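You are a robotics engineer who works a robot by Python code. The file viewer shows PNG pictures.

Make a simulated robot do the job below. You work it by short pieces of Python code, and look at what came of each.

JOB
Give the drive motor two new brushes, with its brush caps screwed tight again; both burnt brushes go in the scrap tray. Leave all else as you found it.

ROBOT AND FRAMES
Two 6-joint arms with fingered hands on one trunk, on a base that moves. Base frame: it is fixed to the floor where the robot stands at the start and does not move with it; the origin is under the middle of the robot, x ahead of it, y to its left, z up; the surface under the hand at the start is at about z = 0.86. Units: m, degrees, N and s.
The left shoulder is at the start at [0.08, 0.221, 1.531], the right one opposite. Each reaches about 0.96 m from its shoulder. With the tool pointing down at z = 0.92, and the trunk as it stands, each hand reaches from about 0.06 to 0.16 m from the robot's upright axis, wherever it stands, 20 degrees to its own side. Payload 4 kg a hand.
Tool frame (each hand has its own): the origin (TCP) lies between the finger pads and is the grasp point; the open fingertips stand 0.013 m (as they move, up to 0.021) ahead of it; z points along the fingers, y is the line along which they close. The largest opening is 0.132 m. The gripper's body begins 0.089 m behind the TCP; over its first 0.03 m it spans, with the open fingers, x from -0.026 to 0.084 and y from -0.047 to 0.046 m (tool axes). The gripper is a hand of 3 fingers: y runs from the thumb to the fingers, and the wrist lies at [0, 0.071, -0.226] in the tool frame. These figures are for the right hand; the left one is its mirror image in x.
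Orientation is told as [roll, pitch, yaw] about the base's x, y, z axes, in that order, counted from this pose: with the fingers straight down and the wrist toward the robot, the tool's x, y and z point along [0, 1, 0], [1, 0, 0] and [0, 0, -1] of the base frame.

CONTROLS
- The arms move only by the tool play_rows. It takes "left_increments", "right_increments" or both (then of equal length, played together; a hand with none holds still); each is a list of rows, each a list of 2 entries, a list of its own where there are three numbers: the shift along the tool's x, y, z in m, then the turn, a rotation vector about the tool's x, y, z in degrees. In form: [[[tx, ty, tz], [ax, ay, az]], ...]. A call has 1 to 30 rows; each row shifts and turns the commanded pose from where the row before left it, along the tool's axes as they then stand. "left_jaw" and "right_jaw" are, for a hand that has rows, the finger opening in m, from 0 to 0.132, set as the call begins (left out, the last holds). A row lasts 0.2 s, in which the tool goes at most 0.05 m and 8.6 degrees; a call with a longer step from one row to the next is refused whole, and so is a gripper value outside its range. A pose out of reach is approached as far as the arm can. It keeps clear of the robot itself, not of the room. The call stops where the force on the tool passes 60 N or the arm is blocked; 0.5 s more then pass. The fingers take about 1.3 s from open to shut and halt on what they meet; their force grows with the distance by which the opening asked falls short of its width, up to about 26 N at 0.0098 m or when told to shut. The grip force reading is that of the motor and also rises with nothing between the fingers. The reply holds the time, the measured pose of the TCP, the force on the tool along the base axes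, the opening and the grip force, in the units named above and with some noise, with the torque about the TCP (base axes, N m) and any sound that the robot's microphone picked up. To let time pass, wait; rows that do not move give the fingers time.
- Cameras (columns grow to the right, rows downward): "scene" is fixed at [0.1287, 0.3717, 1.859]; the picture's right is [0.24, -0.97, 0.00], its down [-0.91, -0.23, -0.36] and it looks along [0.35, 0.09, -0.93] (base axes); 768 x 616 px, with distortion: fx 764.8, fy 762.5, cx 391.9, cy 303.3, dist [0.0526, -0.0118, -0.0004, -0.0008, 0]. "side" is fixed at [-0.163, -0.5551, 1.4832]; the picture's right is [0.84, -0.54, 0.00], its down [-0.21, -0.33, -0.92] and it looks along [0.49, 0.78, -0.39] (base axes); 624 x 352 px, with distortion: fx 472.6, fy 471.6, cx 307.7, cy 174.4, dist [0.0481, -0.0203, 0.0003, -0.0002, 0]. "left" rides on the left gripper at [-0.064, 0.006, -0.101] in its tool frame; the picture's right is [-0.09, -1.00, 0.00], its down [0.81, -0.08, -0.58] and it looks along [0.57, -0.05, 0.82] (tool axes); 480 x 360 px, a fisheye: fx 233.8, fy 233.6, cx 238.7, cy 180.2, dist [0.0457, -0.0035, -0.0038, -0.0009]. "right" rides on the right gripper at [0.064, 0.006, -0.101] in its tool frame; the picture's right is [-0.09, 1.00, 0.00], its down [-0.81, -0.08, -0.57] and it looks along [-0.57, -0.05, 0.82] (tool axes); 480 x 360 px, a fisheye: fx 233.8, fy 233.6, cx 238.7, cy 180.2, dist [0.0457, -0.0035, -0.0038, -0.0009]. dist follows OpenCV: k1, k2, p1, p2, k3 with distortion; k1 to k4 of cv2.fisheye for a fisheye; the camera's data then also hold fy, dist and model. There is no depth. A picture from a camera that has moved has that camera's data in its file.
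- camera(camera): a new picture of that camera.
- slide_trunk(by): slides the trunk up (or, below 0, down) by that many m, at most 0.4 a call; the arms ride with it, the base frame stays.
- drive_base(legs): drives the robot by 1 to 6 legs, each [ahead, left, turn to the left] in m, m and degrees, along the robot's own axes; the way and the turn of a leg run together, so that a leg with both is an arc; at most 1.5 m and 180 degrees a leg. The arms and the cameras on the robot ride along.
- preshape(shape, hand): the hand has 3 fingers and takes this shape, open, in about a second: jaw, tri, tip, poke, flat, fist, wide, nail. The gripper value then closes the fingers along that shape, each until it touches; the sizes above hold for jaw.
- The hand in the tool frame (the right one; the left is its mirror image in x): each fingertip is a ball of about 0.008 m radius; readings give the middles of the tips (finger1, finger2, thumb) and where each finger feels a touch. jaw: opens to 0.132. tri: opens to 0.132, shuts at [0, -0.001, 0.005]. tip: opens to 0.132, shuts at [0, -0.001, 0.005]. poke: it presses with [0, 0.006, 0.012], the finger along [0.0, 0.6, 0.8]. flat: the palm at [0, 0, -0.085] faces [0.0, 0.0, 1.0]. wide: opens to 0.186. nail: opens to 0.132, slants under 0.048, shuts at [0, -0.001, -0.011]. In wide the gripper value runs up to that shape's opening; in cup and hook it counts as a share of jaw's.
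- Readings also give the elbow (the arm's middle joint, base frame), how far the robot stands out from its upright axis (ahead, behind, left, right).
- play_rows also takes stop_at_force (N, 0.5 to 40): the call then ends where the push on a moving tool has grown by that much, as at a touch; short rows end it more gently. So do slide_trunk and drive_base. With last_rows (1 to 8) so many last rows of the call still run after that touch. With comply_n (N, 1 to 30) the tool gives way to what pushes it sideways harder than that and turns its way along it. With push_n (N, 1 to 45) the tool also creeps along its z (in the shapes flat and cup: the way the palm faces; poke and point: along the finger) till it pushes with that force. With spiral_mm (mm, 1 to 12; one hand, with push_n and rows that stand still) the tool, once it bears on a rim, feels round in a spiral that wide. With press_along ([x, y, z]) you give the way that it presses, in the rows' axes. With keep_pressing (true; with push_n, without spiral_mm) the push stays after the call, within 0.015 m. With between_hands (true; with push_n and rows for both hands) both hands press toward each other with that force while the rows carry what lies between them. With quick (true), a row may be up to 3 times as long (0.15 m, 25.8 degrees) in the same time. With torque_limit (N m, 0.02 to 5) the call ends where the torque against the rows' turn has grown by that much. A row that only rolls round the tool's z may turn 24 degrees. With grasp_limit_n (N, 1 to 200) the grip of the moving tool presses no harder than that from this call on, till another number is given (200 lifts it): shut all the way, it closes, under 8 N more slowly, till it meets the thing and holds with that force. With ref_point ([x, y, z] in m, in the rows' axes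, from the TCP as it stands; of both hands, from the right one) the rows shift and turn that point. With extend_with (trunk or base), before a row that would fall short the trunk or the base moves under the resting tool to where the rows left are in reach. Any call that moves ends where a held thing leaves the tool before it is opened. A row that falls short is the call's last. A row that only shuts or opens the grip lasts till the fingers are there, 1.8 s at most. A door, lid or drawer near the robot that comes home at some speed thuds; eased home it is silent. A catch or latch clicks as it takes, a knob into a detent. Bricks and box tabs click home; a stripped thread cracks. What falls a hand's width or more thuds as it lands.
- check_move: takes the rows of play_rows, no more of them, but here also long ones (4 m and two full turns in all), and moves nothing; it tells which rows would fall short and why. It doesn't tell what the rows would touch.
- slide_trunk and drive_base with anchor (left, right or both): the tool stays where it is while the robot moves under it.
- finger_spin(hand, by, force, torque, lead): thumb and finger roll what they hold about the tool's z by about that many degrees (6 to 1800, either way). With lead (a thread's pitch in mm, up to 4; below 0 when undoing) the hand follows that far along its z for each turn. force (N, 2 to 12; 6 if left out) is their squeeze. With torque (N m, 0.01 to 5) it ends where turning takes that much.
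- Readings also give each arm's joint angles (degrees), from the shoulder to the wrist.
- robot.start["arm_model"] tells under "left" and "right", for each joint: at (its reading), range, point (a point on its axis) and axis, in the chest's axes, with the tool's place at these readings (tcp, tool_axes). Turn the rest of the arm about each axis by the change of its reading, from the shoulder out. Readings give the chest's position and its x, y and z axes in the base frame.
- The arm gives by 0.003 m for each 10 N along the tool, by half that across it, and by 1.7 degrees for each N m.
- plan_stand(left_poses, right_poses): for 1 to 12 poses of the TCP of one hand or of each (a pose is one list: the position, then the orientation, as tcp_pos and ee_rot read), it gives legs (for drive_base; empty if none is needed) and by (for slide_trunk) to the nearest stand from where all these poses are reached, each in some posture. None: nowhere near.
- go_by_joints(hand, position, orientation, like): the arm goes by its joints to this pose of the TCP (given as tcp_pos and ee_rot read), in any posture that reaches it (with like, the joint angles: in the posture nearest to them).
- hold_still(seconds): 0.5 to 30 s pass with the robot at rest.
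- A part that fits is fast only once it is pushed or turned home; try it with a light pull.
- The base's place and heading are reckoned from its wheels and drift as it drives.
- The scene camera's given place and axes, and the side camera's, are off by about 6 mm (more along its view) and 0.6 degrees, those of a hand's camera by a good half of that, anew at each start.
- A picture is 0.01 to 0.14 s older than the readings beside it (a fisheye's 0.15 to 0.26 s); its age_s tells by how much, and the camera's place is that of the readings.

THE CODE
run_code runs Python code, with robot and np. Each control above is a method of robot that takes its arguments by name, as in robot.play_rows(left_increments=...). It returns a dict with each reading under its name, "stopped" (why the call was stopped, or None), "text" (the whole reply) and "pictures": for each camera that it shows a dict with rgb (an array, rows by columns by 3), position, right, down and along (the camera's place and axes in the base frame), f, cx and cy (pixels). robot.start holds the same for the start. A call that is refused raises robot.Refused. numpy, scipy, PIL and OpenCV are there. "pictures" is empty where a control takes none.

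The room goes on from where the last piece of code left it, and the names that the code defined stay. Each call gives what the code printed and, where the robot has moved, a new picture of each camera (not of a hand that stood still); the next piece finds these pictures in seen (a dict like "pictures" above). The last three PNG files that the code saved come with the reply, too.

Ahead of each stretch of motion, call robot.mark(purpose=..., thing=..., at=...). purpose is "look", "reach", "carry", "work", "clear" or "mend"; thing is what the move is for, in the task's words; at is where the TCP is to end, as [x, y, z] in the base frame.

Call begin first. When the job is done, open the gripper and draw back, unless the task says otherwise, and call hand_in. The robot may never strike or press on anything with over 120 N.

Request:
begin()

```text
The code runs in /workdir/runs/start0.
clock: 0.0
left_tcp_pos: [0.2528, 0.7397, 0.997]
left_ee_rot: [-0.2, 0.1, 0.0]
left_force: [0.7, -0.3, -0.5]
left_moment: [0.02, -0.01, -0.01]
left_opening: 0.132
left_grasp_force: 0.0
left_shape: jaw
left_fingertips: [[-0.0119, 0.0735, 0.0055], [0.0123, 0.0738, 0.0052], [0.0, -0.0751, 0.0038]]
left_joint angles: [65.0, 31.3, 0.0, 64.3, -38.3, -110.1, -73.8]
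left_elbow: [0.173, 0.4273, 1.2301]
right_tcp_pos: [0.559, 0.099, 0.9861]
right_ee_rot: [-0.1, 0.1, -0.1]
right_force: [-0.6, 0.1, -1.2]
right_moment: [-0.01, 0.01, -0.02]
right_opening: 0.1318
right_grasp_force: 0.0
right_shape: jaw
right_fingertips: [[0.0117, 0.0746, 0.005], [-0.0118, 0.0742, 0.005], [0.0001, -0.0754, 0.0038]]
right_joint angles: [-30.1, 46.9, 0.0, 34.5, 21.0, -115.7, 33.4]
right_elbow: [0.3408, -0.0748, 1.3048]
trunk travel left (down, up): [-0.783, 0.057]
robot x, y, heading: [-0.003, -0.0006, -0.2]
stands out: [0.696, 0.29, 0.789, 0.315]
chest position: [0.0033, 0.0029, 1.5309]
chest axes: [[1.0, 0.0, -0.0025], [0.0, 1.0, -0.0023], [0.0025, 0.0023, 1.0]]
at 0 s; pictures: scene, right, left, side
```

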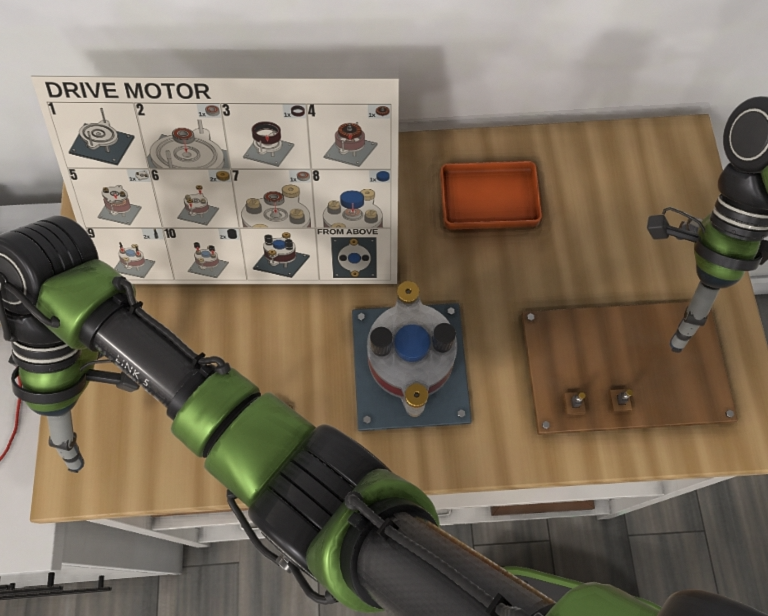

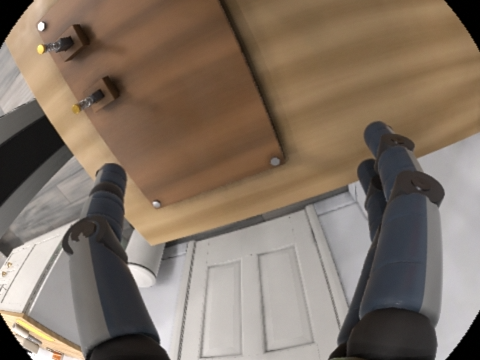

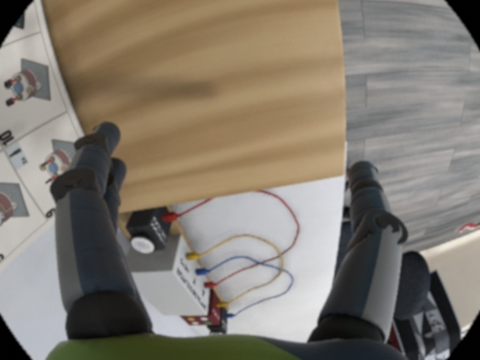

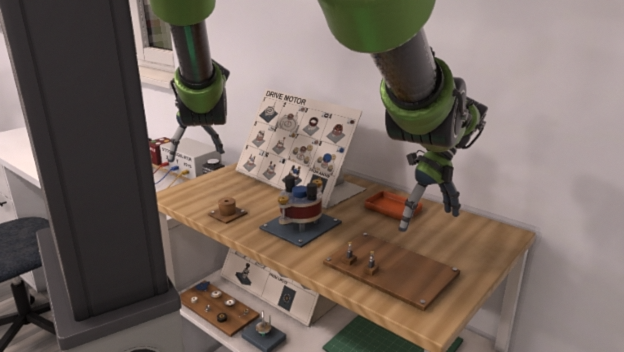

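```python
import cv2, os
from PIL import Image
P=robot.start['pictures']
print(os.getcwd())
for k,v in P.items():
    print(k,{a:(b if a!='rgb' else b.shape) for a,b in v.items()})
def crop(img,box,s,name):
    x0,y0,x1,y1=box
    c=img[y0:y1,x0:x1]
    c=cv2.resize(c,None,fx=s,fy=s,interpolation=cv2.INTER_CUBIC)
    Image.fromarray(c).save(name)
crop(P['scene']['rgb'],(30,70,410,290),4,'a.png')
crop(P['scene']['rgb'],(330,270,680,450),4,'b.png')
crop(P['side']['rgb'],(180,80,480,320),4,'c.png')
print(robot.start.keys())
print(robot.start['arm_model'])
```

```text
/workdir/runs/start0
scene {'position': array([0.1287, 0.3717, 1.859 ]), 'right': array([ 0.2414, -0.9704,  0.    ]), 'down': array([-0.9058, -0.2253, -0.359 ]), 'along': array([ 0.3483,  0.0866, -0.9334]), 'f': 764.8, 'cx': 391.9, 'cy': 303.3, 'fy': 762.5, 'dist': array([ 0.0526, -0.0118, -0.0004, -0.0008,  0.    ]), 'model': 'radial', 'age_s': 0.047, 'rgb': (616, 768, 3)}
right {'position': array([0.5654, 0.1638, 1.0864]), 'right': array([ 9.957e-01, -9.240e-02, -7.000e-04]), 'down': array([-0.0751, -0.8136,  0.5765]), 'along': array([-0.0539, -0.5741, -0.8171]), 'f': 233.8, 'cx': 238.7, 'cy': 180.2, 'fy': 233.6, 'dist': array([ 0.0457, -0.0035, -0.0038, -0.0009]), 'model': 'fisheye', 'age_s': 0.205, 'rgb': (360, 480, 3)}
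left {'position': array([0.2613, 0.6779, 1.0985]), 'right': array([-0.9957, -0.0926,  0.0017]), 'down': array([-0.0749,  0.8153,  0.574 ]), 'along': array([-0.0545,  0.5715, -0.8188]), 'f': 233.8, 'cx': 238.7, 'cy': 180.2, 'fy': 233.6, 'dist': array([ 0.0457, -0.0035, -0.0038, -0.0009]), 'model': 'fisheye', 'age_s': 0.239, 'rgb': (360, 480, 3)}
side {'position': array([-0.163 , -0.5551,  1.4832]), 'right': array([ 0.844 , -0.5363,  0.    ]), 'down': array([-0.2081, -0.3276, -0.9216]), 'along': array([ 0.4942,  0.7779, -0.3881]), 'f': 472.6, 'cx': 307.7, 'cy': 174.4, 'fy': 471.6, 'dist': array([ 0.0481, -0.0203,  0.0003, -0.0002,  0.    ]), 'model': 'radial', 'age_s': 0.05, 'rgb': (352, 624, 3)}
dict_keys(['stopped', 'text', 'clock', 'left_tcp_pos', 'left_ee_rot', 'left_force', 'left_moment', 'left_opening', 'left_grasp_force', 'left_shape', 'left_fingertips', 'left_joint angles', 'left_elbow', 'right_tcp_pos', 'right_ee_rot', 'right_force', 'right_moment', 'right_opening', 'right_grasp_force', 'right_shape', 'right_fingertips', 'right_joint angles', 'right_elbow', 'trunk travel left (down, up)', 'robot x, y, heading', 'stands out', 'chest position', 'chest axes', 'pictures', 'arm_model'])
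{'left': {'at': [65.0, 31.26, 0.0, 64.3, -38.28, -110.08, -73.84], 'range': [[-107.0, 107.0], [-66.0, 124.0], [0.0, 0.0], [2.0, 147.0], [-164.0, 164.0], [-115.0, 115.0], [-172.0, 172.0]], 'point': [[0.0759, 0.2171, 0.1044], [0.0762, 0.2173, 0.0008], [0.1011, 0.2704, -0.0952], [0.1729, 0.4237, -0.2993], [0.2205, 0.5258, -0.3261], [0.3183, 0.7356, -0.3029], [0.2735, 0.7358, -0.3567]], 'axis': [[-0.0025, -0.0023, 1.0], [0.9063, -0.4227, 0.0013], [0.0, 0.0, 0.0], [0.9063, -0.4227, 0.0013], [-0.4205, -0.9018, -0.0999], [0.7383, -0.2761, -0.6153], [0.6396, -0.0027, 0.7687]], 'slides': [False, False, False, False, False, False, False], 'tcp': [0.2485, 0.7364, -0.5288], 'tool_axes': [[-0.0001, 1.0, 0.0035], [1.0, 0.0001, 0.0041], [0.0041, 0.0035, -1.0]]}, 'right': {'at': [-30.08, 46.89, 0.0, 34.53, 20.97, -115.74, 33.36], 'range': [[-107.0, 107.0], [-66.0, 124.0], [0.0, 0.0], [2.0, 147.0], [-164.0, 164.0], [-115.0, 115.0], [-172.0, 172.0]], 'point': [[0.0759, -0.2246, 0.1034], [0.0762, -0.2243, -0.0002], [0.1474, -0.183, -0.0768], [0.336, -0.0736, -0.2278], [0.4249, -0.0221, -0.2813], [0.624, 0.0932, -0.3152], [0.5792, 0.0934, -0.369]], 'axis': [[0.0025, 0.0023, -1.0], [0.5012, -0.8653, -0.0007], [0.0, 0.0, 0.0], [0.5012, -0.8653, -0.0007], [0.856, 0.4959, -0.1459], [0.4227, -0.834, -0.3548], [-0.6399, 0.0026, -0.7685]], 'slides': [False, False, False, False, False, False, False], 'tcp': [0.5541, 0.094, -0.5411], 'tool_axes': [[-0.0001, 1.0, 0.0035], [1.0, 0.0001, 0.0038], [0.0038, 0.0035, -1.0]]}}
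at 0 s; pictures: a.png, b.png, c.png
```

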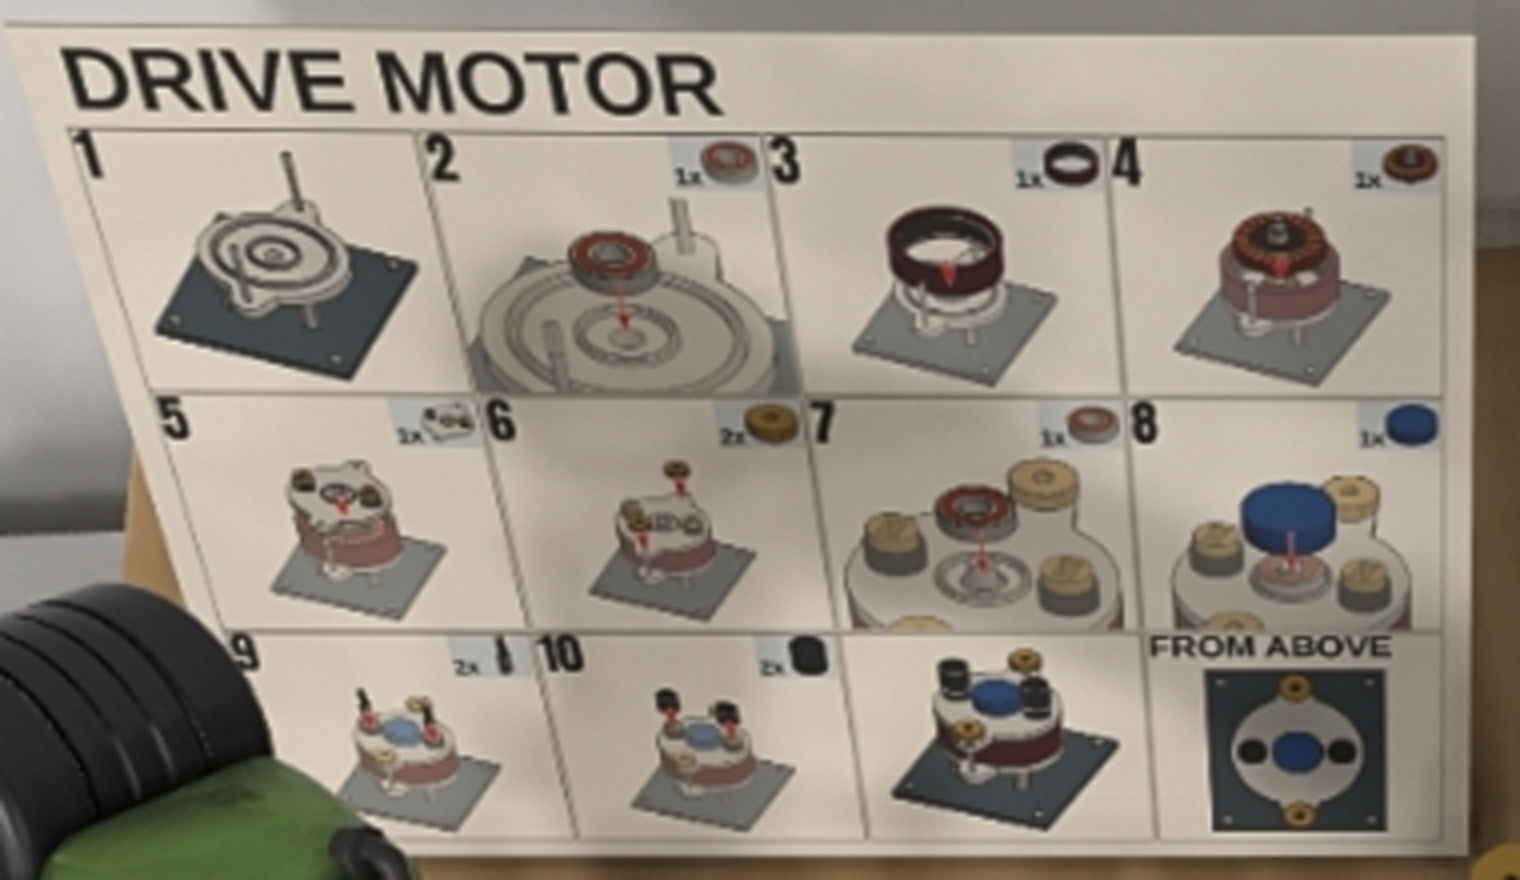

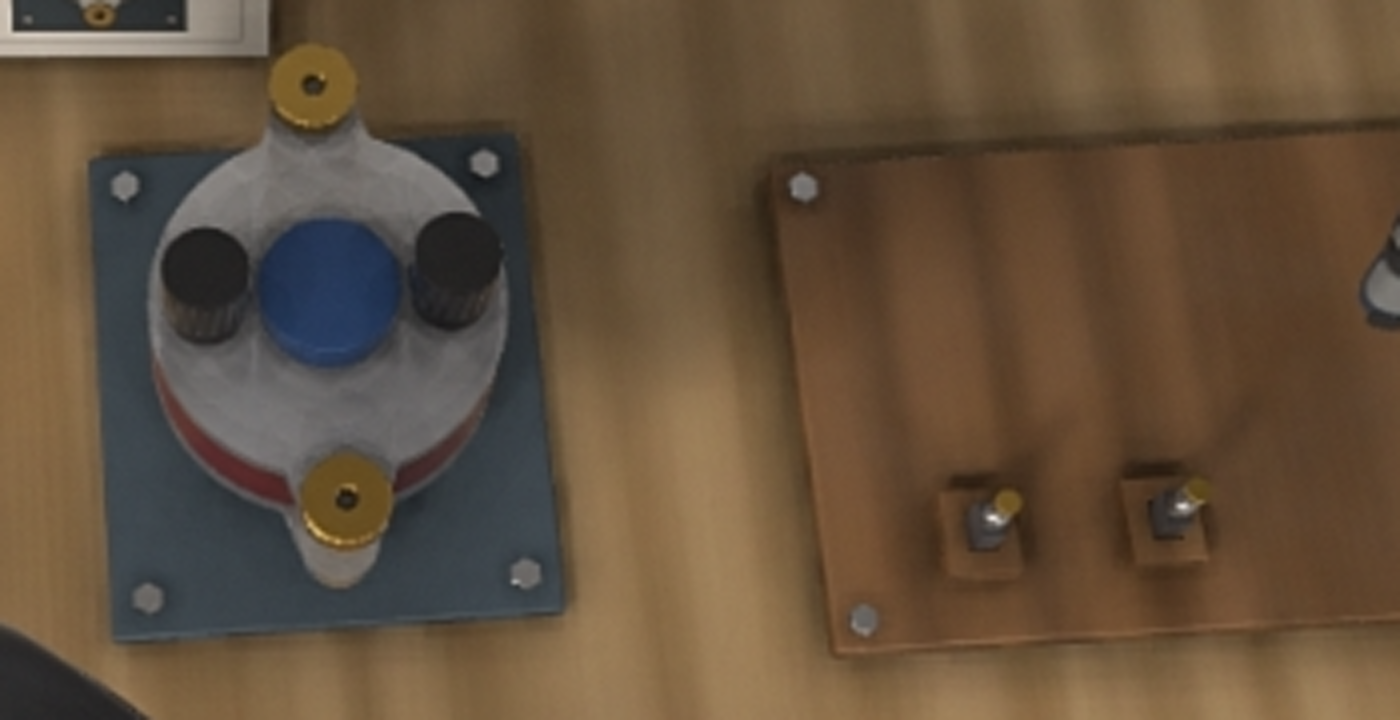

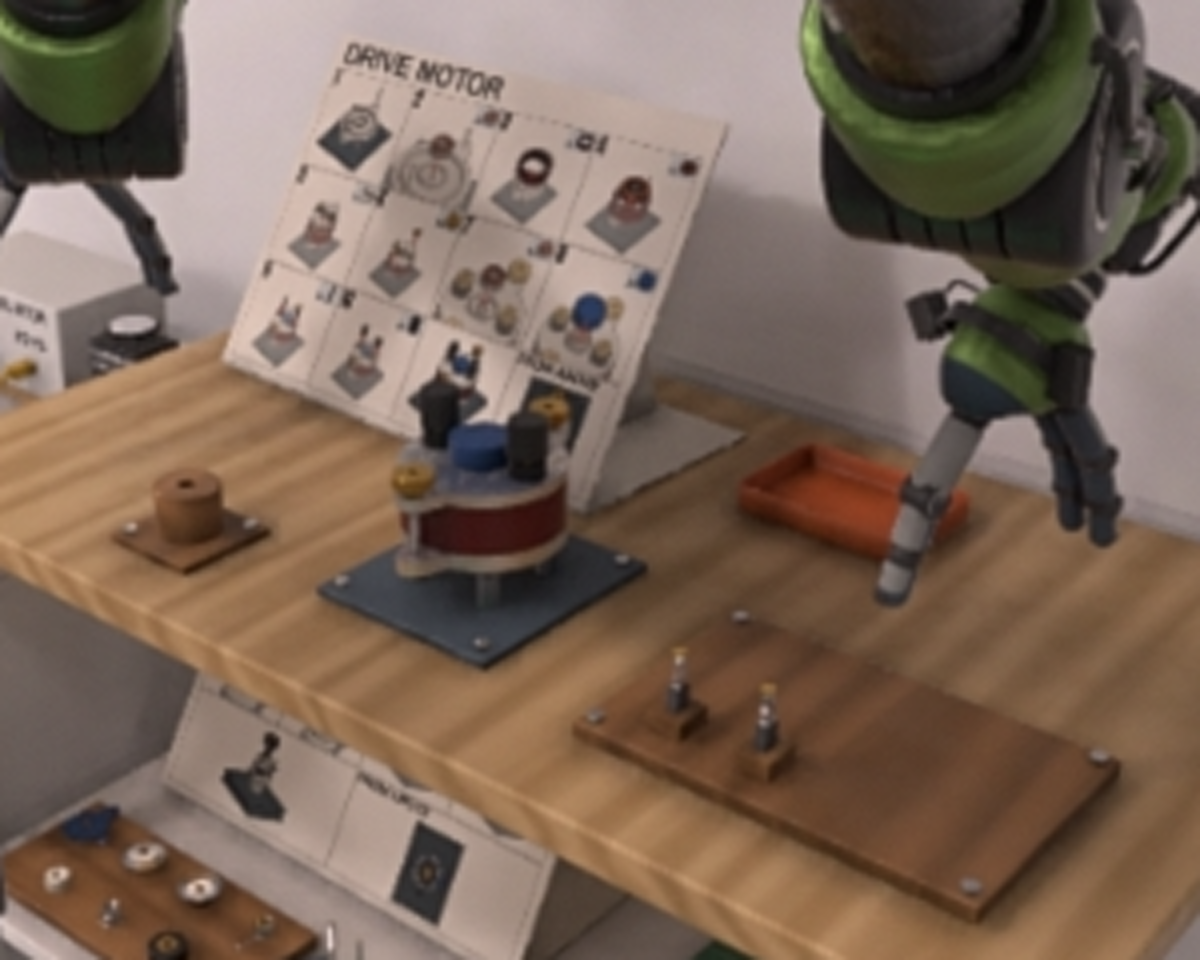

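```python
def ray(c,u,v):
    K=np.array([[c['f'],0,c['cx']],[0,c['fy'],c['cy']],[0,0,1.]])
    p=np.array([[[u,v]]],float)
    if c['model']=='fisheye':
        n=cv2.fisheye.undistortPoints(p,K,np.array(c['dist'],float).reshape(4,1))[0,0]
    else:
        n=cv2.undistortPoints(p,K,np.array(c['dist'],float))[0,0]
    d=n[0]*np.array(c['right'])+n[1]*np.array(c['down'])+np.array(c['along'])
    return np.array(c['position'],float),d/np.linalg.norm(d)
def proj(c,X):
    X=np.atleast_2d(np.array(X,float))-np.array(c['position'])
    R=np.array([c['right'],c['down'],c['along']])
    Y=X@R.T
    K=np.array([[c['f'],0,c['cx']],[0,c['fy'],c['cy']],[0,0,1.]])
    if c['model']=='fisheye':
        r=np.hypot(Y[:,0],Y[:,1]); th=np.arctan2(r,Y[:,2]); k=c['dist']
        td=th*(1+k[0]*th**2+k[1]*th**4+k[2]*th**6+k[3]*th**8)
        s=td/np.maximum(r,1e-12)
        return np.stack([c['f']*Y[:,0]*s+c['cx'],c['fy']*Y[:,1]*s+c['cy']],1)
    return cv2.projectPoints(Y.reshape(-1,1,3),np.zeros(3),np.zeros(3),K,np.array(c['dist'],float))[0][:,0]
def onz(c,u,v,z):
    o,d=ray(c,u,v); return o+d*(z-o[2])/d[2]
def tri(obs):
    A=np.zeros((3,3));b=np.zeros(3);rs=[]
    for c,u,v in obs:
        o,d=ray(c,u,v);M=np.eye(3)-np.outer(d,d);A+=M;b+=M@o;rs.append((o,M))
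    X=np.linalg.solve(A,b)
    return X,[round(float(np.linalg.norm(M@(X-o))),4) for o,M in rs]
def avg(cam,n=8):
    ims=[]
    for i in range(n):
        r=robot.camera(camera=cam); c=r['pictures'][cam]; ims.append(c['rgb'].astype(np.float32))
    c=dict(c); c['rgb']=np.clip(np.mean(ims,0)+.5,0,255).astype(np.uint8); return c
def gcrop(img,box,s,name,step=10,gain=1.0,pts=None,gamma=1.0):
    x0,y0,x1,y1=box
    c=img[y0:y1,x0:x1].astype(np.float32)
    c=np.clip(255*(np.clip(c*gain,0,255)/255)**gamma,0,255).astype(np.uint8)
    c=cv2.resize(c,None,fx=s,fy=s,interpolation=cv2.INTER_CUBIC).copy()
    for x in range((x0//step+1)*step,x1,step):
        X=int((x-x0+.5)*s); cv2.line(c,(X,0),(X,8),(0,255,0),1); cv2.putText(c,str(x),(X-12,20),0,0.38,(0,255,0),1)
    for y in range((y0//step+1)*step,y1,step):
        Y=int((y-y0+.5)*s); cv2.line(c,(0,Y),(8,Y),(0,255,0),1); cv2.putText(c,str(y),(10,Y+4),0,0.38,(0,255,0),1)
    if pts is not None:
        for u,v in pts:
            cv2.circle(c,(int(round((u-x0+.5)*s)),int(round((v-y0+.5)*s))),2,(255,0,255),-1)
    Image.fromarray(c).save(name)
S0=avg('scene');D0=avg('side');R0=avg('right')
gcrop(S0['rgb'],(340,270,490,440),7,'a.png',gain=1.4)
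gcrop(D0['rgb'],(250,160,400,290),8,'b.png',gain=1.4)
gcrop(R0['rgb'],(20,0,180,130),8,'c.png',gain=1.4)
print(robot.camera(camera='scene')['clock'] if 'clock' in robot.camera(camera='scene') else '')
```

```text
at 0 s; pictures: a.png, b.png, c.png
```

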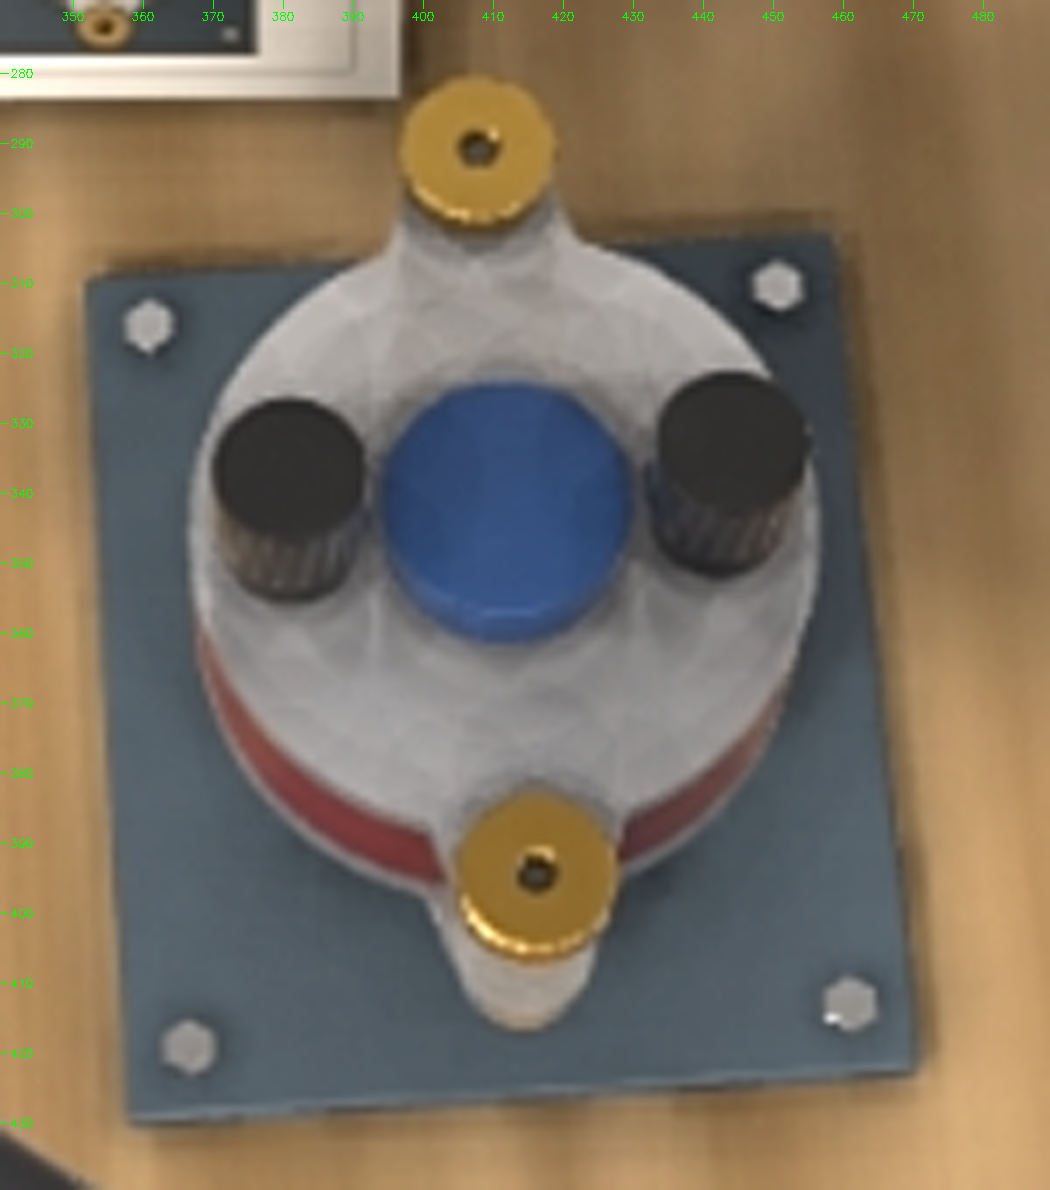

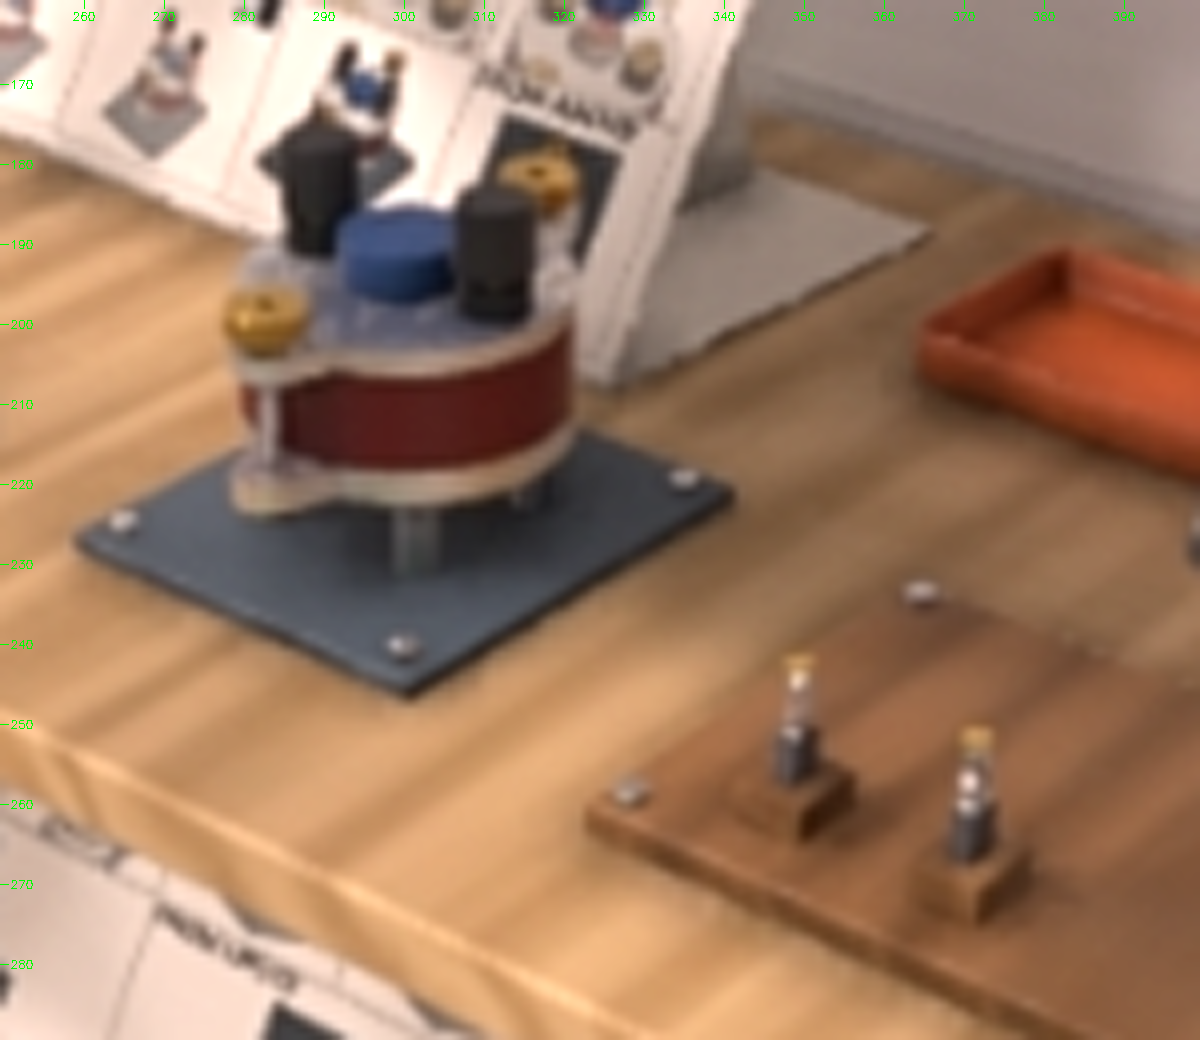

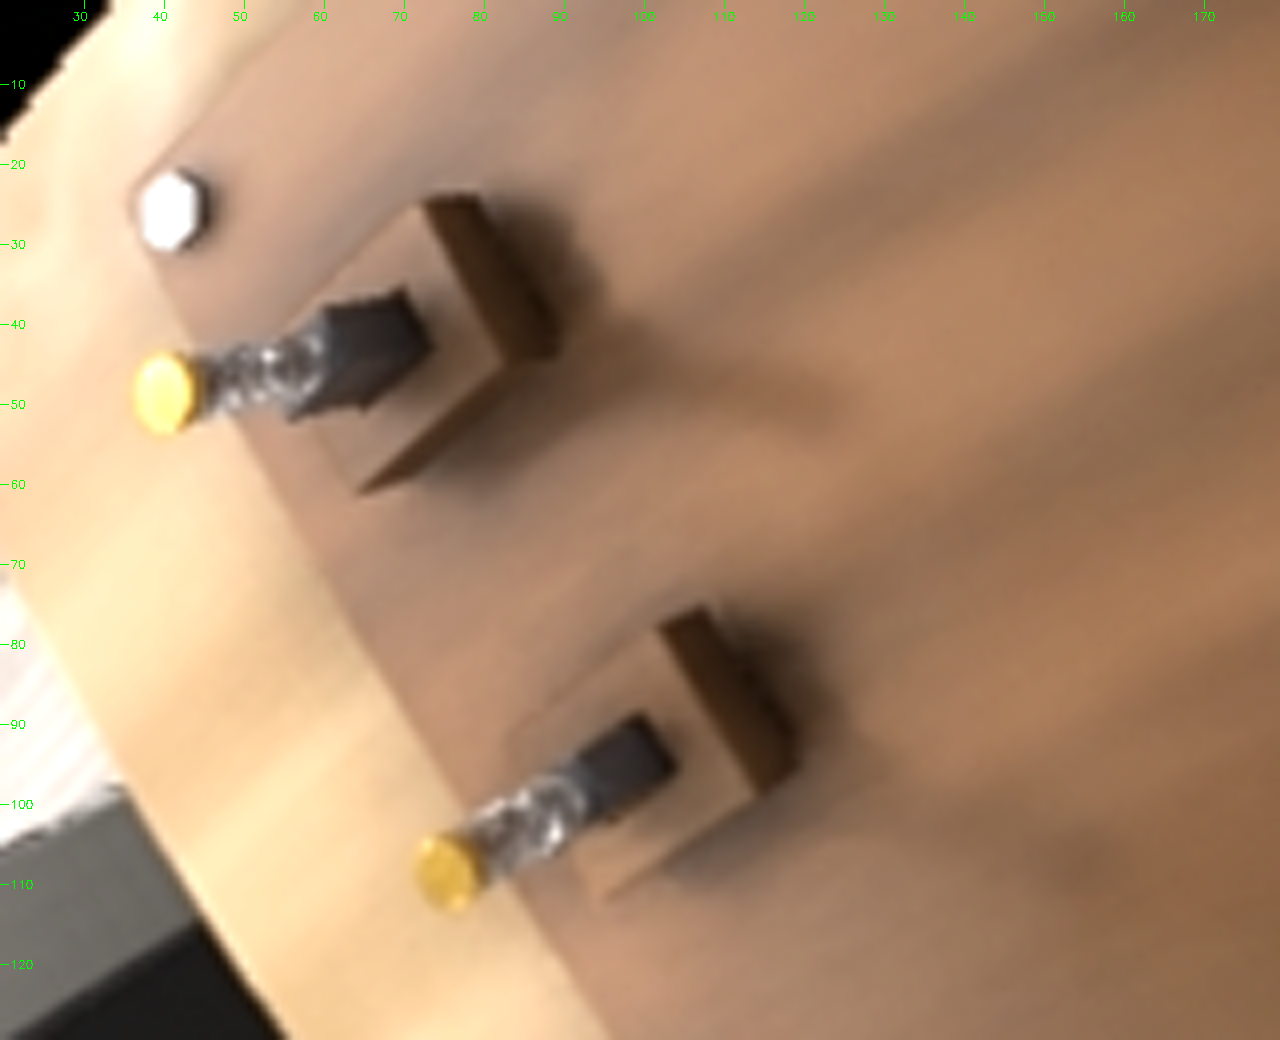

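```python
gcrop(S0['rgb'],(510,280,760,450),5,'a.png',gain=1.4)
gcrop(D0['rgb'],(310,200,480,320),7,'b.png',gain=1.4)
gcrop(R0['rgb'],(60,100,440,260),3,'c.png',gain=1.2,step=20)
```

```text
at 0 s; pictures: a.png, b.png, c.png
```

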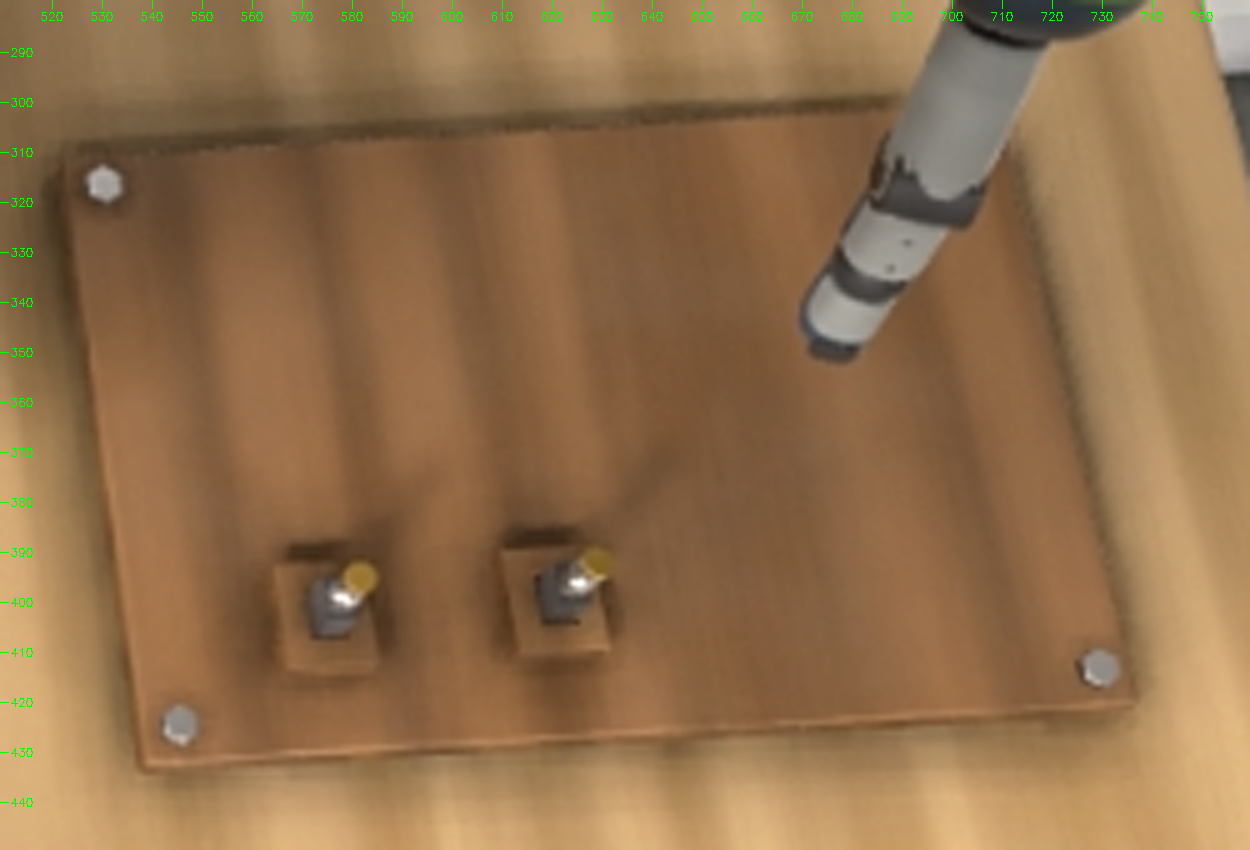

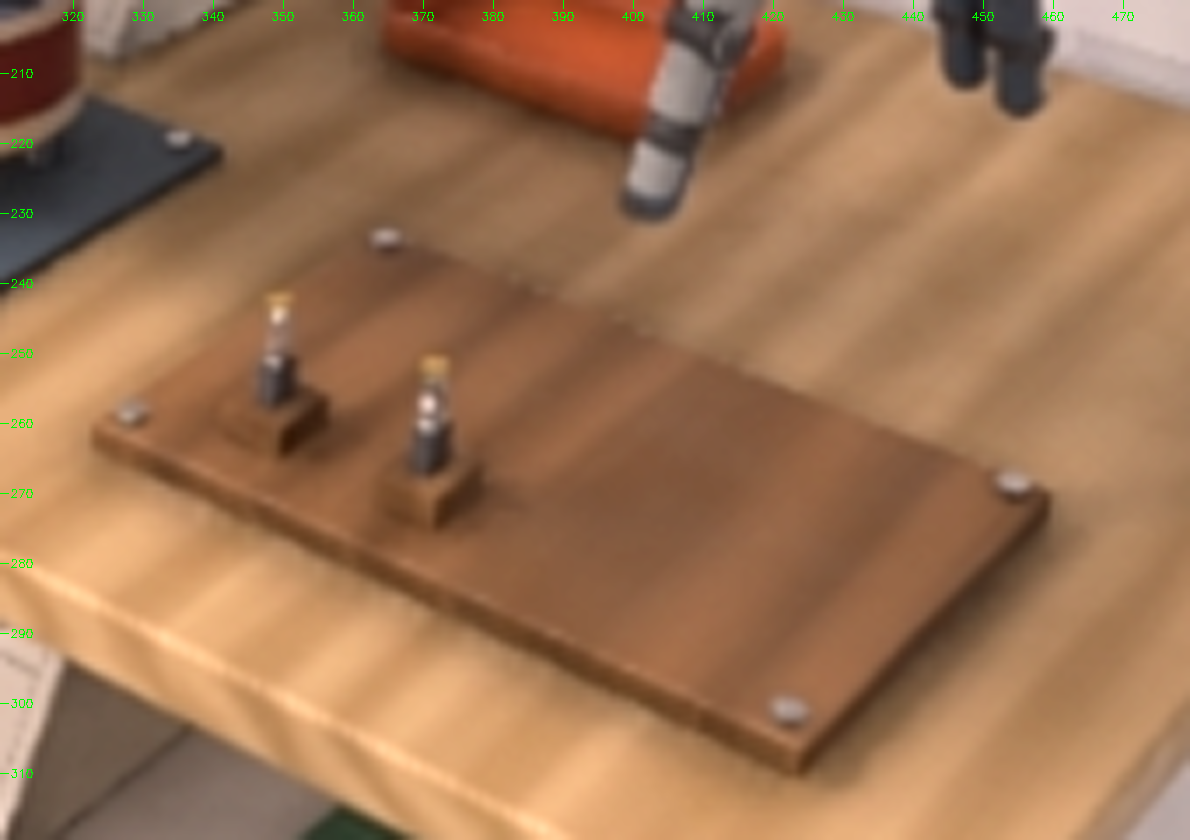

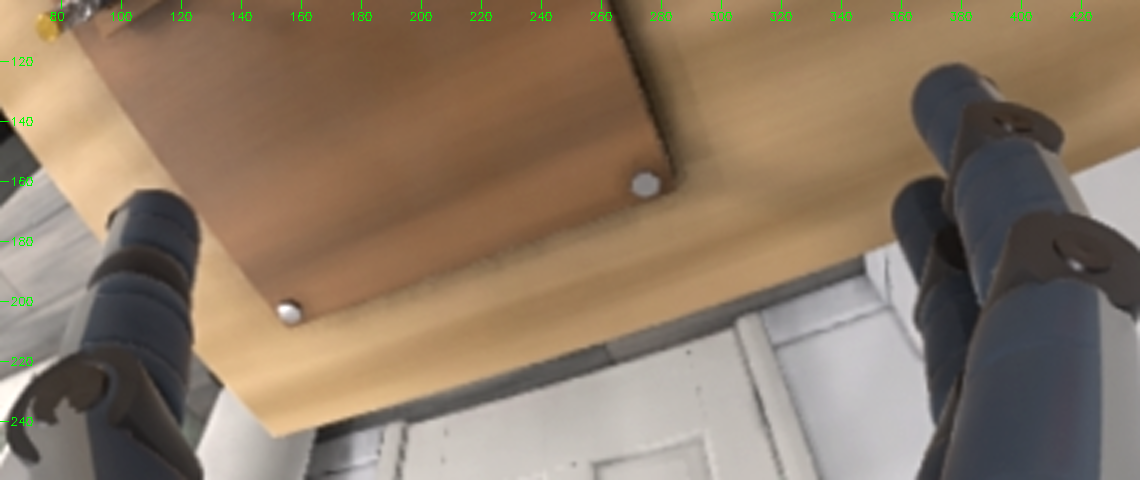

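```python
def px(box,s,X,Y): return (box[0]+X/s-.5, box[1]+Y/s-.5)
A=lambda X,Y:px((340,270),7,X,Y)
B=lambda X,Y:px((250,160),8,X,Y)
C=lambda X,Y:px((20,0),8,X,Y)
A2=lambda X,Y:px((510,280),5,X,Y)
B2=lambda X,Y:px((310,200),7,X,Y)
C2=lambda X,Y:px((60,100),3,X,Y)
OB={
'nutF':{'S0':A(478,148),'D0':B(537,173)},
'nutN':{'S0':A(537,874),'D0':B(265,304)},
'capL':{'S0':A(289,469),'D0':B(320,143)},
'capR':{'S0':A(732,443),'D0':B(496,201)},
'blue':{'S0':A(507,500),'D0':B(401,231)},
'mNL':{'S0':A(189,1046),'D0':B(123,520)},
'mNR':{'S0':A(851,1003),'D0':B(402,644)},
'mFR':{'S0':A(778,285),'D0':B(684,477)},
'bNL':{'S0':A2(180,724),'D0':B(630,791),'R0':C(170,210)},
'bFL':{'S0':A2(104,184),'D0':B(921,591)},
'bNR':{'S0':A2(1100,667),'D0':B2(789,709),'R0':C2(289,312)},
'bFR':{'D0':B2(1013,482),'R0':C2(645,184)},
'br1':{'S0':A2(361,577),'D0':B(799,661),'R0':C(164,393)},
'br2':{'S0':A2(598,563),'D0':B(977,737),'R0':C(447,872)},
}
CAM={'S0':S0,'D0':D0,'R0':R0}
np.set_printoptions(precision=4,suppress=True,linewidth=150)
for k,o in OB.items():
    X,e=tri([(CAM[c],*p) for c,p in o.items()]); print(k,X,e)
    if len(o)==3:
        for pair in [('S0','D0'),('S0','R0'),('D0','R0')]:
            print('   ',pair,*tri([(CAM[c],*o[c]) for c in pair]))
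```

```text
nutF [0.4907 0.4376 0.9607] [0.0054, 0.0054]
nutN [0.3609 0.3965 0.9615] [0.0045, 0.0045]
capL [0.4148 0.4538 0.984 ] [0.0048, 0.0048]
capR [0.4377 0.3806 0.9846] [0.0048, 0.0048]
blue [0.4247 0.4172 0.9634] [0.0042, 0.0042]
mNL [0.3375 0.4555 0.8632] [0.0043, 0.0043]
mNR [0.3753 0.3365 0.8626] [0.0037, 0.0037]
mFR [0.5152 0.3804 0.8616] [0.0048, 0.0048]
bNL [0.3801 0.2222 0.8748] [0.0069, 0.0077, 0.0065]
    ('S0', 'D0') [0.3867 0.226  0.8643] [0.0037, 0.0037]
    ('S0', 'R0') [0.3777 0.2253 0.8796] [0.0048, 0.0048]
    ('D0', 'R0') [0.3792 0.2165 0.8779] [0.0055, 0.0055]
bFL [0.5318 0.2715 0.8644] [0.0047, 0.0047]
bNR [ 0.4528 -0.007   0.8737] [0.0082, 0.0077, 0.007]
    ('S0', 'D0') [ 0.4611 -0.0049  0.8626] [0.0039, 0.0039]
    ('S0', 'R0') [0.4515 0.0029 0.8864] [0.0035, 0.0035]
    ('D0', 'R0') [ 0.4489 -0.014   0.8754] [0.0047, 0.0047]
bFR [0.595  0.0318 0.8724] [0.0042, 0.0042]
br1 [0.4165 0.1917 0.9221] [0.0068, 0.0077, 0.0061]
    ('S0', 'D0') [0.423  0.1948 0.9125] [0.0041, 0.0041]
    ('S0', 'R0') [0.4138 0.1949 0.9262] [0.0045, 0.0045]
    ('D0', 'R0') [0.4158 0.1864 0.9248] [0.0054, 0.0054]
br2 [0.4345 0.1344 0.9211] [0.0071, 0.0079, 0.0064]
    ('S0', 'D0') [0.4416 0.1372 0.9111] [0.0042, 0.0042]
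    ('S0', 'R0') [0.4325 0.1385 0.9273] [0.0046, 0.0046]
    ('D0', 'R0') [0.4327 0.1292 0.9232] [0.0056, 0.0056]
at 0 s; pictures: none, as the robot has not moved
```

```python
from scipy.spatial.transform import Rotation as Rot
from scipy.optimize import least_squares
AM=robot.start['arm_model']
R_0=np.array([[0,1,0],[1,0,0],[0,0,-1.]]).T
def Rrpy(rpy): return Rot.from_euler('xyz',rpy,degrees=True).as_matrix()@R_0
def rpyR(R): return Rot.from_matrix(R@R_0.T).as_euler('xyz',degrees=True)
CH=np.array(robot.start['chest position']); CA=np.array(robot.start['chest axes']).T
def fk(h,q,ch=None):
    ch=CH if ch is None else ch
    m=AM[h]; R=np.eye(3); t=np.zeros(3); pts=[]
    for i in range(7):
        a=np.array(m['axis'][i]); p=np.array(m['point'][i]); pts.append(ch+CA@(R@p+t))
        if np.linalg.norm(a)<.5: continue
        Ri=Rot.from_rotvec(a/np.linalg.norm(a)*np.radians(q[i]-m['at'][i])).as_matrix()
        t=R@(p-Ri@p)+t; R=R@Ri
    return ch+CA@(R@np.array(m['tcp'])+t), CA@R@np.array(m['tool_axes']).T, pts
def ik(h,pos,rpy,q0=None,ch=None,lim=False):
    q0=np.array(AM[h]['at'] if q0 is None else q0,float); idx=[0,1,3,4,5,6]; Rt=Rrpy(rpy)
    def f(x):
        q=q0.copy(); q[idx]=x; p,R,_=fk(h,q,ch)
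        return np.r_[(p-pos)*100,Rot.from_matrix(R@Rt.T).as_rotvec()*10]
    s=least_squares(f,q0[idx]); q=q0.copy(); q[idx]=s.x
    return np.round(q,1),round(float(np.linalg.norm(s.fun)),3)
print(fk('left',AM['left']['at'])[:2])
print('tray',onz(S0,491,195,0.87),onz(S0,441,165,0.885),onz(S0,537,161,0.885),onz(S0,543,222,0.885),onz(S0,443,226,0.885))
print('manual',onz(S0,397,283,0.865),tri([(S0,398,79),(D0,362,111)]),tri([(S0,32,76),(D0,266,90)]))
for nm,p in dict(capL=[.412,.452,.98],capR=[.435,.379,.98],hi=[.42,.42,1.06],br1=[.416,.19,.91],br2=[.434,.134,.91],br2h=[.434,.134,1.0],tray=[.66,.36,.89],park=[.45,.3,.89]).items():
    for yaw in [17.5,-72.5,107.5,-162.5]:
        print(nm,yaw,*ik('left',np.array(p),[0,0,yaw]))
```

```text
(array([0.2505, 0.7381, 0.9998]), array([[-0.0001,  1.    ,  0.0016],
       [ 1.    ,  0.0001,  0.0012],
       [ 0.0012,  0.0016, -1.    ]]))
tray [0.6979 0.3639 0.87  ] [0.7206 0.4448 0.885 ] [0.7607 0.3099 0.885 ] [0.6642 0.2839 0.885 ] [0.624  0.4202 0.885 ]
manual [0.5311 0.4644 0.865 ] (array([0.6887, 0.4996, 1.1145]), [0.0062, 0.0062]) (array([0.5897, 0.9144, 1.1106]), [0.0068, 0.0068])
capL 17.5 [  32.3   14.5    0.    86.6  -14.6 -139.2  -22.6] 0.0
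capL -72.5 [  24.9    1.7    0.   102.6  -39.9  -96.3 -104.9] 0.0
capL 107.5 [  43.9    8.     0.    95.1   40.2 -116.9   78. ] 0.0
capL -162.5 [  38.5   -6.     0.   111.    14.4  -67.5 -202. ] 0.0
capR 17.5 [  23.1   12.3    0.    89.5   -5.7 -141.5   -8.8] 0.0
capR -72.5 [  13.6    1.4    0.   103.1  -41.3 -103.5  -96.5] 0.0
capR 107.5 [  34.1    3.8    0.   100.3   41.4 -111.4   86.5] 0.0
capR -162.5 [  25.5   -9.     0.   113.8    5.7  -65.2 -188.5] 0.0
hi 17.5 [  28.4   15.5    0.    98.8  -15.5 -152.9  -22.3] 0.0
hi -72.5 [  20.1    4.1    0.   113.6  -42.9 -109.4 -110.5] 0.0
hi 107.5 [  39.9    8.6    0.   108.1   46.  -124.3   91.9] 0.0
hi -162.5 [  33.2   -4.5    0.   123.3   10.2  -80.  -193.9] 0.0
br1 17.5 [  -1.3    3.5    0.    88.9   15.6 -129.8   24.7] 0.0
br1 -72.5 [ -15.3   -1.6    0.    94.7  -35.9 -112.9  -65.7] 0.0
br1 107.5 [   6.7   -9.7    0.   102.8 -140.7 -274.5  -79.7] 0.0
br1 -162.5 [ -10.8  -16.4    0.   108.5  -21.2  -57.6 -145.8] 0.0
br2 17.5 [  -8.7    7.1    0.    84.6   20.8 -126.8   33.5] 0.0
br2 -72.5 [ -22.2    3.8    0.    88.6  -33.4 -116.2  -58.9] 0.0
br2 107.5 [  -3.2   -7.3    0.   100.5 -142.3 -280.6  -71.8] 0.0
br2 -162.5 [ -20.5  -11.4    0.   104.4  -26.6  -62.2 -135.9] 0.0
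br2h 17.5 [  -8.7    7.8    0.    98.8 -153.5 -219.6 -138.3] 0.0
br2h -72.5 [ -22.2    4.6    0.   102.6  -39.  -128.3  -69.3] 0.0
br2h 107.5 [  -3.2   -6.2    0.   114.5 -143.  -268.6  -62.7] 0.0
br2h -162.5 [ -20.5  -10.4    0.   118.5  -24.1  -75.9 -142.9] 0.0
tray 17.5 [ 13.9  50.7   0.   12.1   2.3 -88.7   3. ] 2.724
tray -72.5 [  7.1  49.3   0.   12.1 -41.2 -71.7 -62.4] 0.614
tray 107.5 [ 20.2  49.1   0.   12.1  43.2 -68.8  68.2] 0.263
tray -162.5 [  13.    25.4    0.    55.2   -4.4  -40.8 -173.2] 0.0
park 17.5 [  13.    11.2    0.    76.     3.6 -127.     5.6] 0.0
park -72.5 [  1.8   1.9   0.   87.4 -38.9 -99.5 -77.4] 0.0
park 107.5 [  22.9   -0.1    0.    89.7 -140.1 -266.9  -94.4] 0.0
park -162.5 [  10.9  -10.8    0.   100.5   -5.5  -50.  -171.4] 0.0
at 0 s; pictures: none, as the robot has not moved
```

```python
r=robot.camera(camera='left'); print(r.keys(), r['text'])
for i in range(4):
    c=robot.camera(camera='left')['pictures']['left']; print(c['position'],c['right'],c['down'],c['along'])
from scipy.interpolate import PchipInterpolator
LAST=dict(robot.start)
def pose(h='left',r=None):
    r=LAST if r is None else r
    return np.array(r[h+'_tcp_pos'],float),Rrpy(r[h+'_ee_rot'])
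def mkrows(p0,R0,poses):
    rows=[]
    for p,R in poses:
        rows.append([(R0.T@(p-p0)).tolist(),np.degrees(Rot.from_matrix(R0.T@R).as_rotvec()).tolist()]); p0,R0=p,R
    return rows
def path(p0,rpy0,wps,v=0.035,w=7.5,ease=True,nmin=2):
    """smooth path through waypoints [(pos,rpy)], -> list of (pos,R)"""
    Q=np.array([np.r_[p0,rpy0]]+[np.r_[p,a] for p,a in wps],float)
    d=np.maximum(np.maximum(np.linalg.norm(np.diff(Q[:,:3],axis=0),axis=1)/v,np.linalg.norm(np.diff(Q[:,3:],axis=0),axis=1)/w),1e-3)
    s=np.r_[0,np.cumsum(d)]
    f=PchipInterpolator(s,Q) if len(Q)>2 else (lambda t:Q[0]+(Q[1]-Q[0])*np.atleast_1d(t)[:,None]/s[-1])
    n=max(nmin,int(np.ceil(s[-1]))+(2 if ease and s[-1]>2 else 0))
    while True:
        wt=np.ones(n)
        if ease and n>=5: wt[0]=wt[-1]=.35; wt[1]=wt[-2]=.75
        t=np.cumsum(wt)/wt.sum()*s[-1]; q=f(t); qq=np.vstack([Q[0],q])
        if np.linalg.norm(np.diff(qq[:,:3],axis=0),axis=1).max()<0.048 and np.linalg.norm(np.diff(qq[:,3:],axis=0),axis=1).max()<8.3: break
        n+=1
    return [(x[:3],Rrpy(x[3:])) for x in q]
def plan(wps,h='left',**k):
    p0,R0=pose(h); ps=path(p0,np.array(LAST[h+'_ee_rot'],float),wps,**k); return mkrows(p0,R0,ps),ps
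def jcheck(ps,h='left'):
    q=np.array(LAST[h+'_joint angles'],float)
    for p,R in ps:
        q,e=ik(h,p,rpyR(R),q,np.array(LAST['chest position'])); print(p,np.round(rpyR(R)),q,e)
def show(r,h='left'):
    global LAST
    LAST={**LAST,**{k:v for k,v in r.items() if k!='pictures'}}
    print('t',r.get('clock'),'stopped:',r.get('stopped'))
    print('\n'.join(l for l in r['text'].split('\n') if not l.startswith(('right_' if h=='left' else 'left_','stands','chest axes','robot x','clock'))))
    return r
rows,ps=plan([([0.33,0.60,1.04],[0,0,-65]),([0.405,0.46,1.04],[0,0,-100])])
jcheck(ps)
print(robot.check_move(left_increments=rows)['text'])
```

```text
dict_keys(['stopped', 'text', 'taken', 'pictures']) taken
[0.2613 0.6779 1.0985] [-0.9957 -0.0926  0.0017] [-0.0749  0.8153  0.574 ] [-0.0545  0.5715 -0.8188]
[0.2613 0.6779 1.0985] [-0.9957 -0.0926  0.0017] [-0.0749  0.8153  0.574 ] [-0.0545  0.5715 -0.8188]
[0.2613 0.6779 1.0985] [-0.9957 -0.0926  0.0017] [-0.0749  0.8153  0.574 ] [-0.0545  0.5715 -0.8188]
[0.2613 0.6779 1.0985] [-0.9957 -0.0926  0.0017] [-0.0749  0.8153  0.574 ] [-0.0545  0.5715 -0.8188]
[0.2543 0.7372 0.9997] [-0.  0. -2.] [  64.5   31.1    0.    64.5  -38.8 -109.1  -75.7] 0.0
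[0.258  0.7309 1.0052] [-0.  0. -8.] [  63.6   29.2    0.    68.6  -39.9 -108.   -80.7] 0.0
[0.2639 0.7204 1.0123] [ -0.   0. -15.] [  62.3   26.6    0.    73.9  -40.8 -106.4  -87.1] 0.0
[0.2709 0.7079 1.0188] [ -0.   0. -22.] [  60.9   23.9    0.    79.2  -41.3 -104.8  -93.1] 0.0
[0.2788 0.6936 1.0247] [ -0.   0. -29.] [  59.2   21.3    0.    84.2  -41.3 -103.   -98.7] 0.0
[0.2876 0.6777 1.0297] [ -0.   0. -36.] [  57.5   18.7    0.    88.9  -40.9 -101.3 -104. ] 0.0
[0.297  0.6604 1.0339] [ -0.   0. -43.] [  55.5   16.1    0.    93.3  -40.2  -99.6 -109. ] 0.0
[0.3071 0.642  1.0371] [ -0.   0. -50.] [  53.4   13.6    0.    97.4  -39.1  -97.8 -113.6] 0.0
[0.3177 0.6226 1.0392] [ -0.   0. -57.] [  51.1   11.2    0.   101.1  -37.9  -96.  -117.8] 0.0
[0.3286 0.6026 1.04  ] [ -0.   0. -64.] [  48.7    8.8    0.   104.3  -36.5  -94.1 -121.8] 0.0
[0.3405 0.5807 1.04  ] [  0.   0. -71.] [  46.     6.5    0.   107.3  -34.9  -92.3 -125.3] 0.0
[0.3543 0.555  1.04  ] [  0.   0. -78.] [  42.6    4.2    0.   110.   -33.5  -90.9 -128.4] 0.0
[0.3696 0.5264 1.04  ] [  0.   0. -85.] [  38.5    2.1    0.   112.5  -32.3  -89.7 -130.9] 0.0
[0.3861 0.4955 1.04  ] [  0.   0. -92.] [  34.     0.3    0.   114.5  -31.3  -88.7 -132.9] 0.0
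[0.3989 0.4714 1.04  ] [  0.   0. -98.] [  30.3   -0.7    0.   115.7  -30.5  -88.1 -134.2] 0.0
[0.405 0.46  1.04 ] [   0.    0. -100.] [  28.5   -1.1    0.   116.2  -30.2  -87.8 -134.8] 0.0
every row is in reach
left fingertips at the last pose, as now bent (base frame): [[0.38, 0.389, 1.035], [0.404, 0.385, 1.035], [0.418, 0.534, 1.037]]
at 0 s; pictures: scene, side
```

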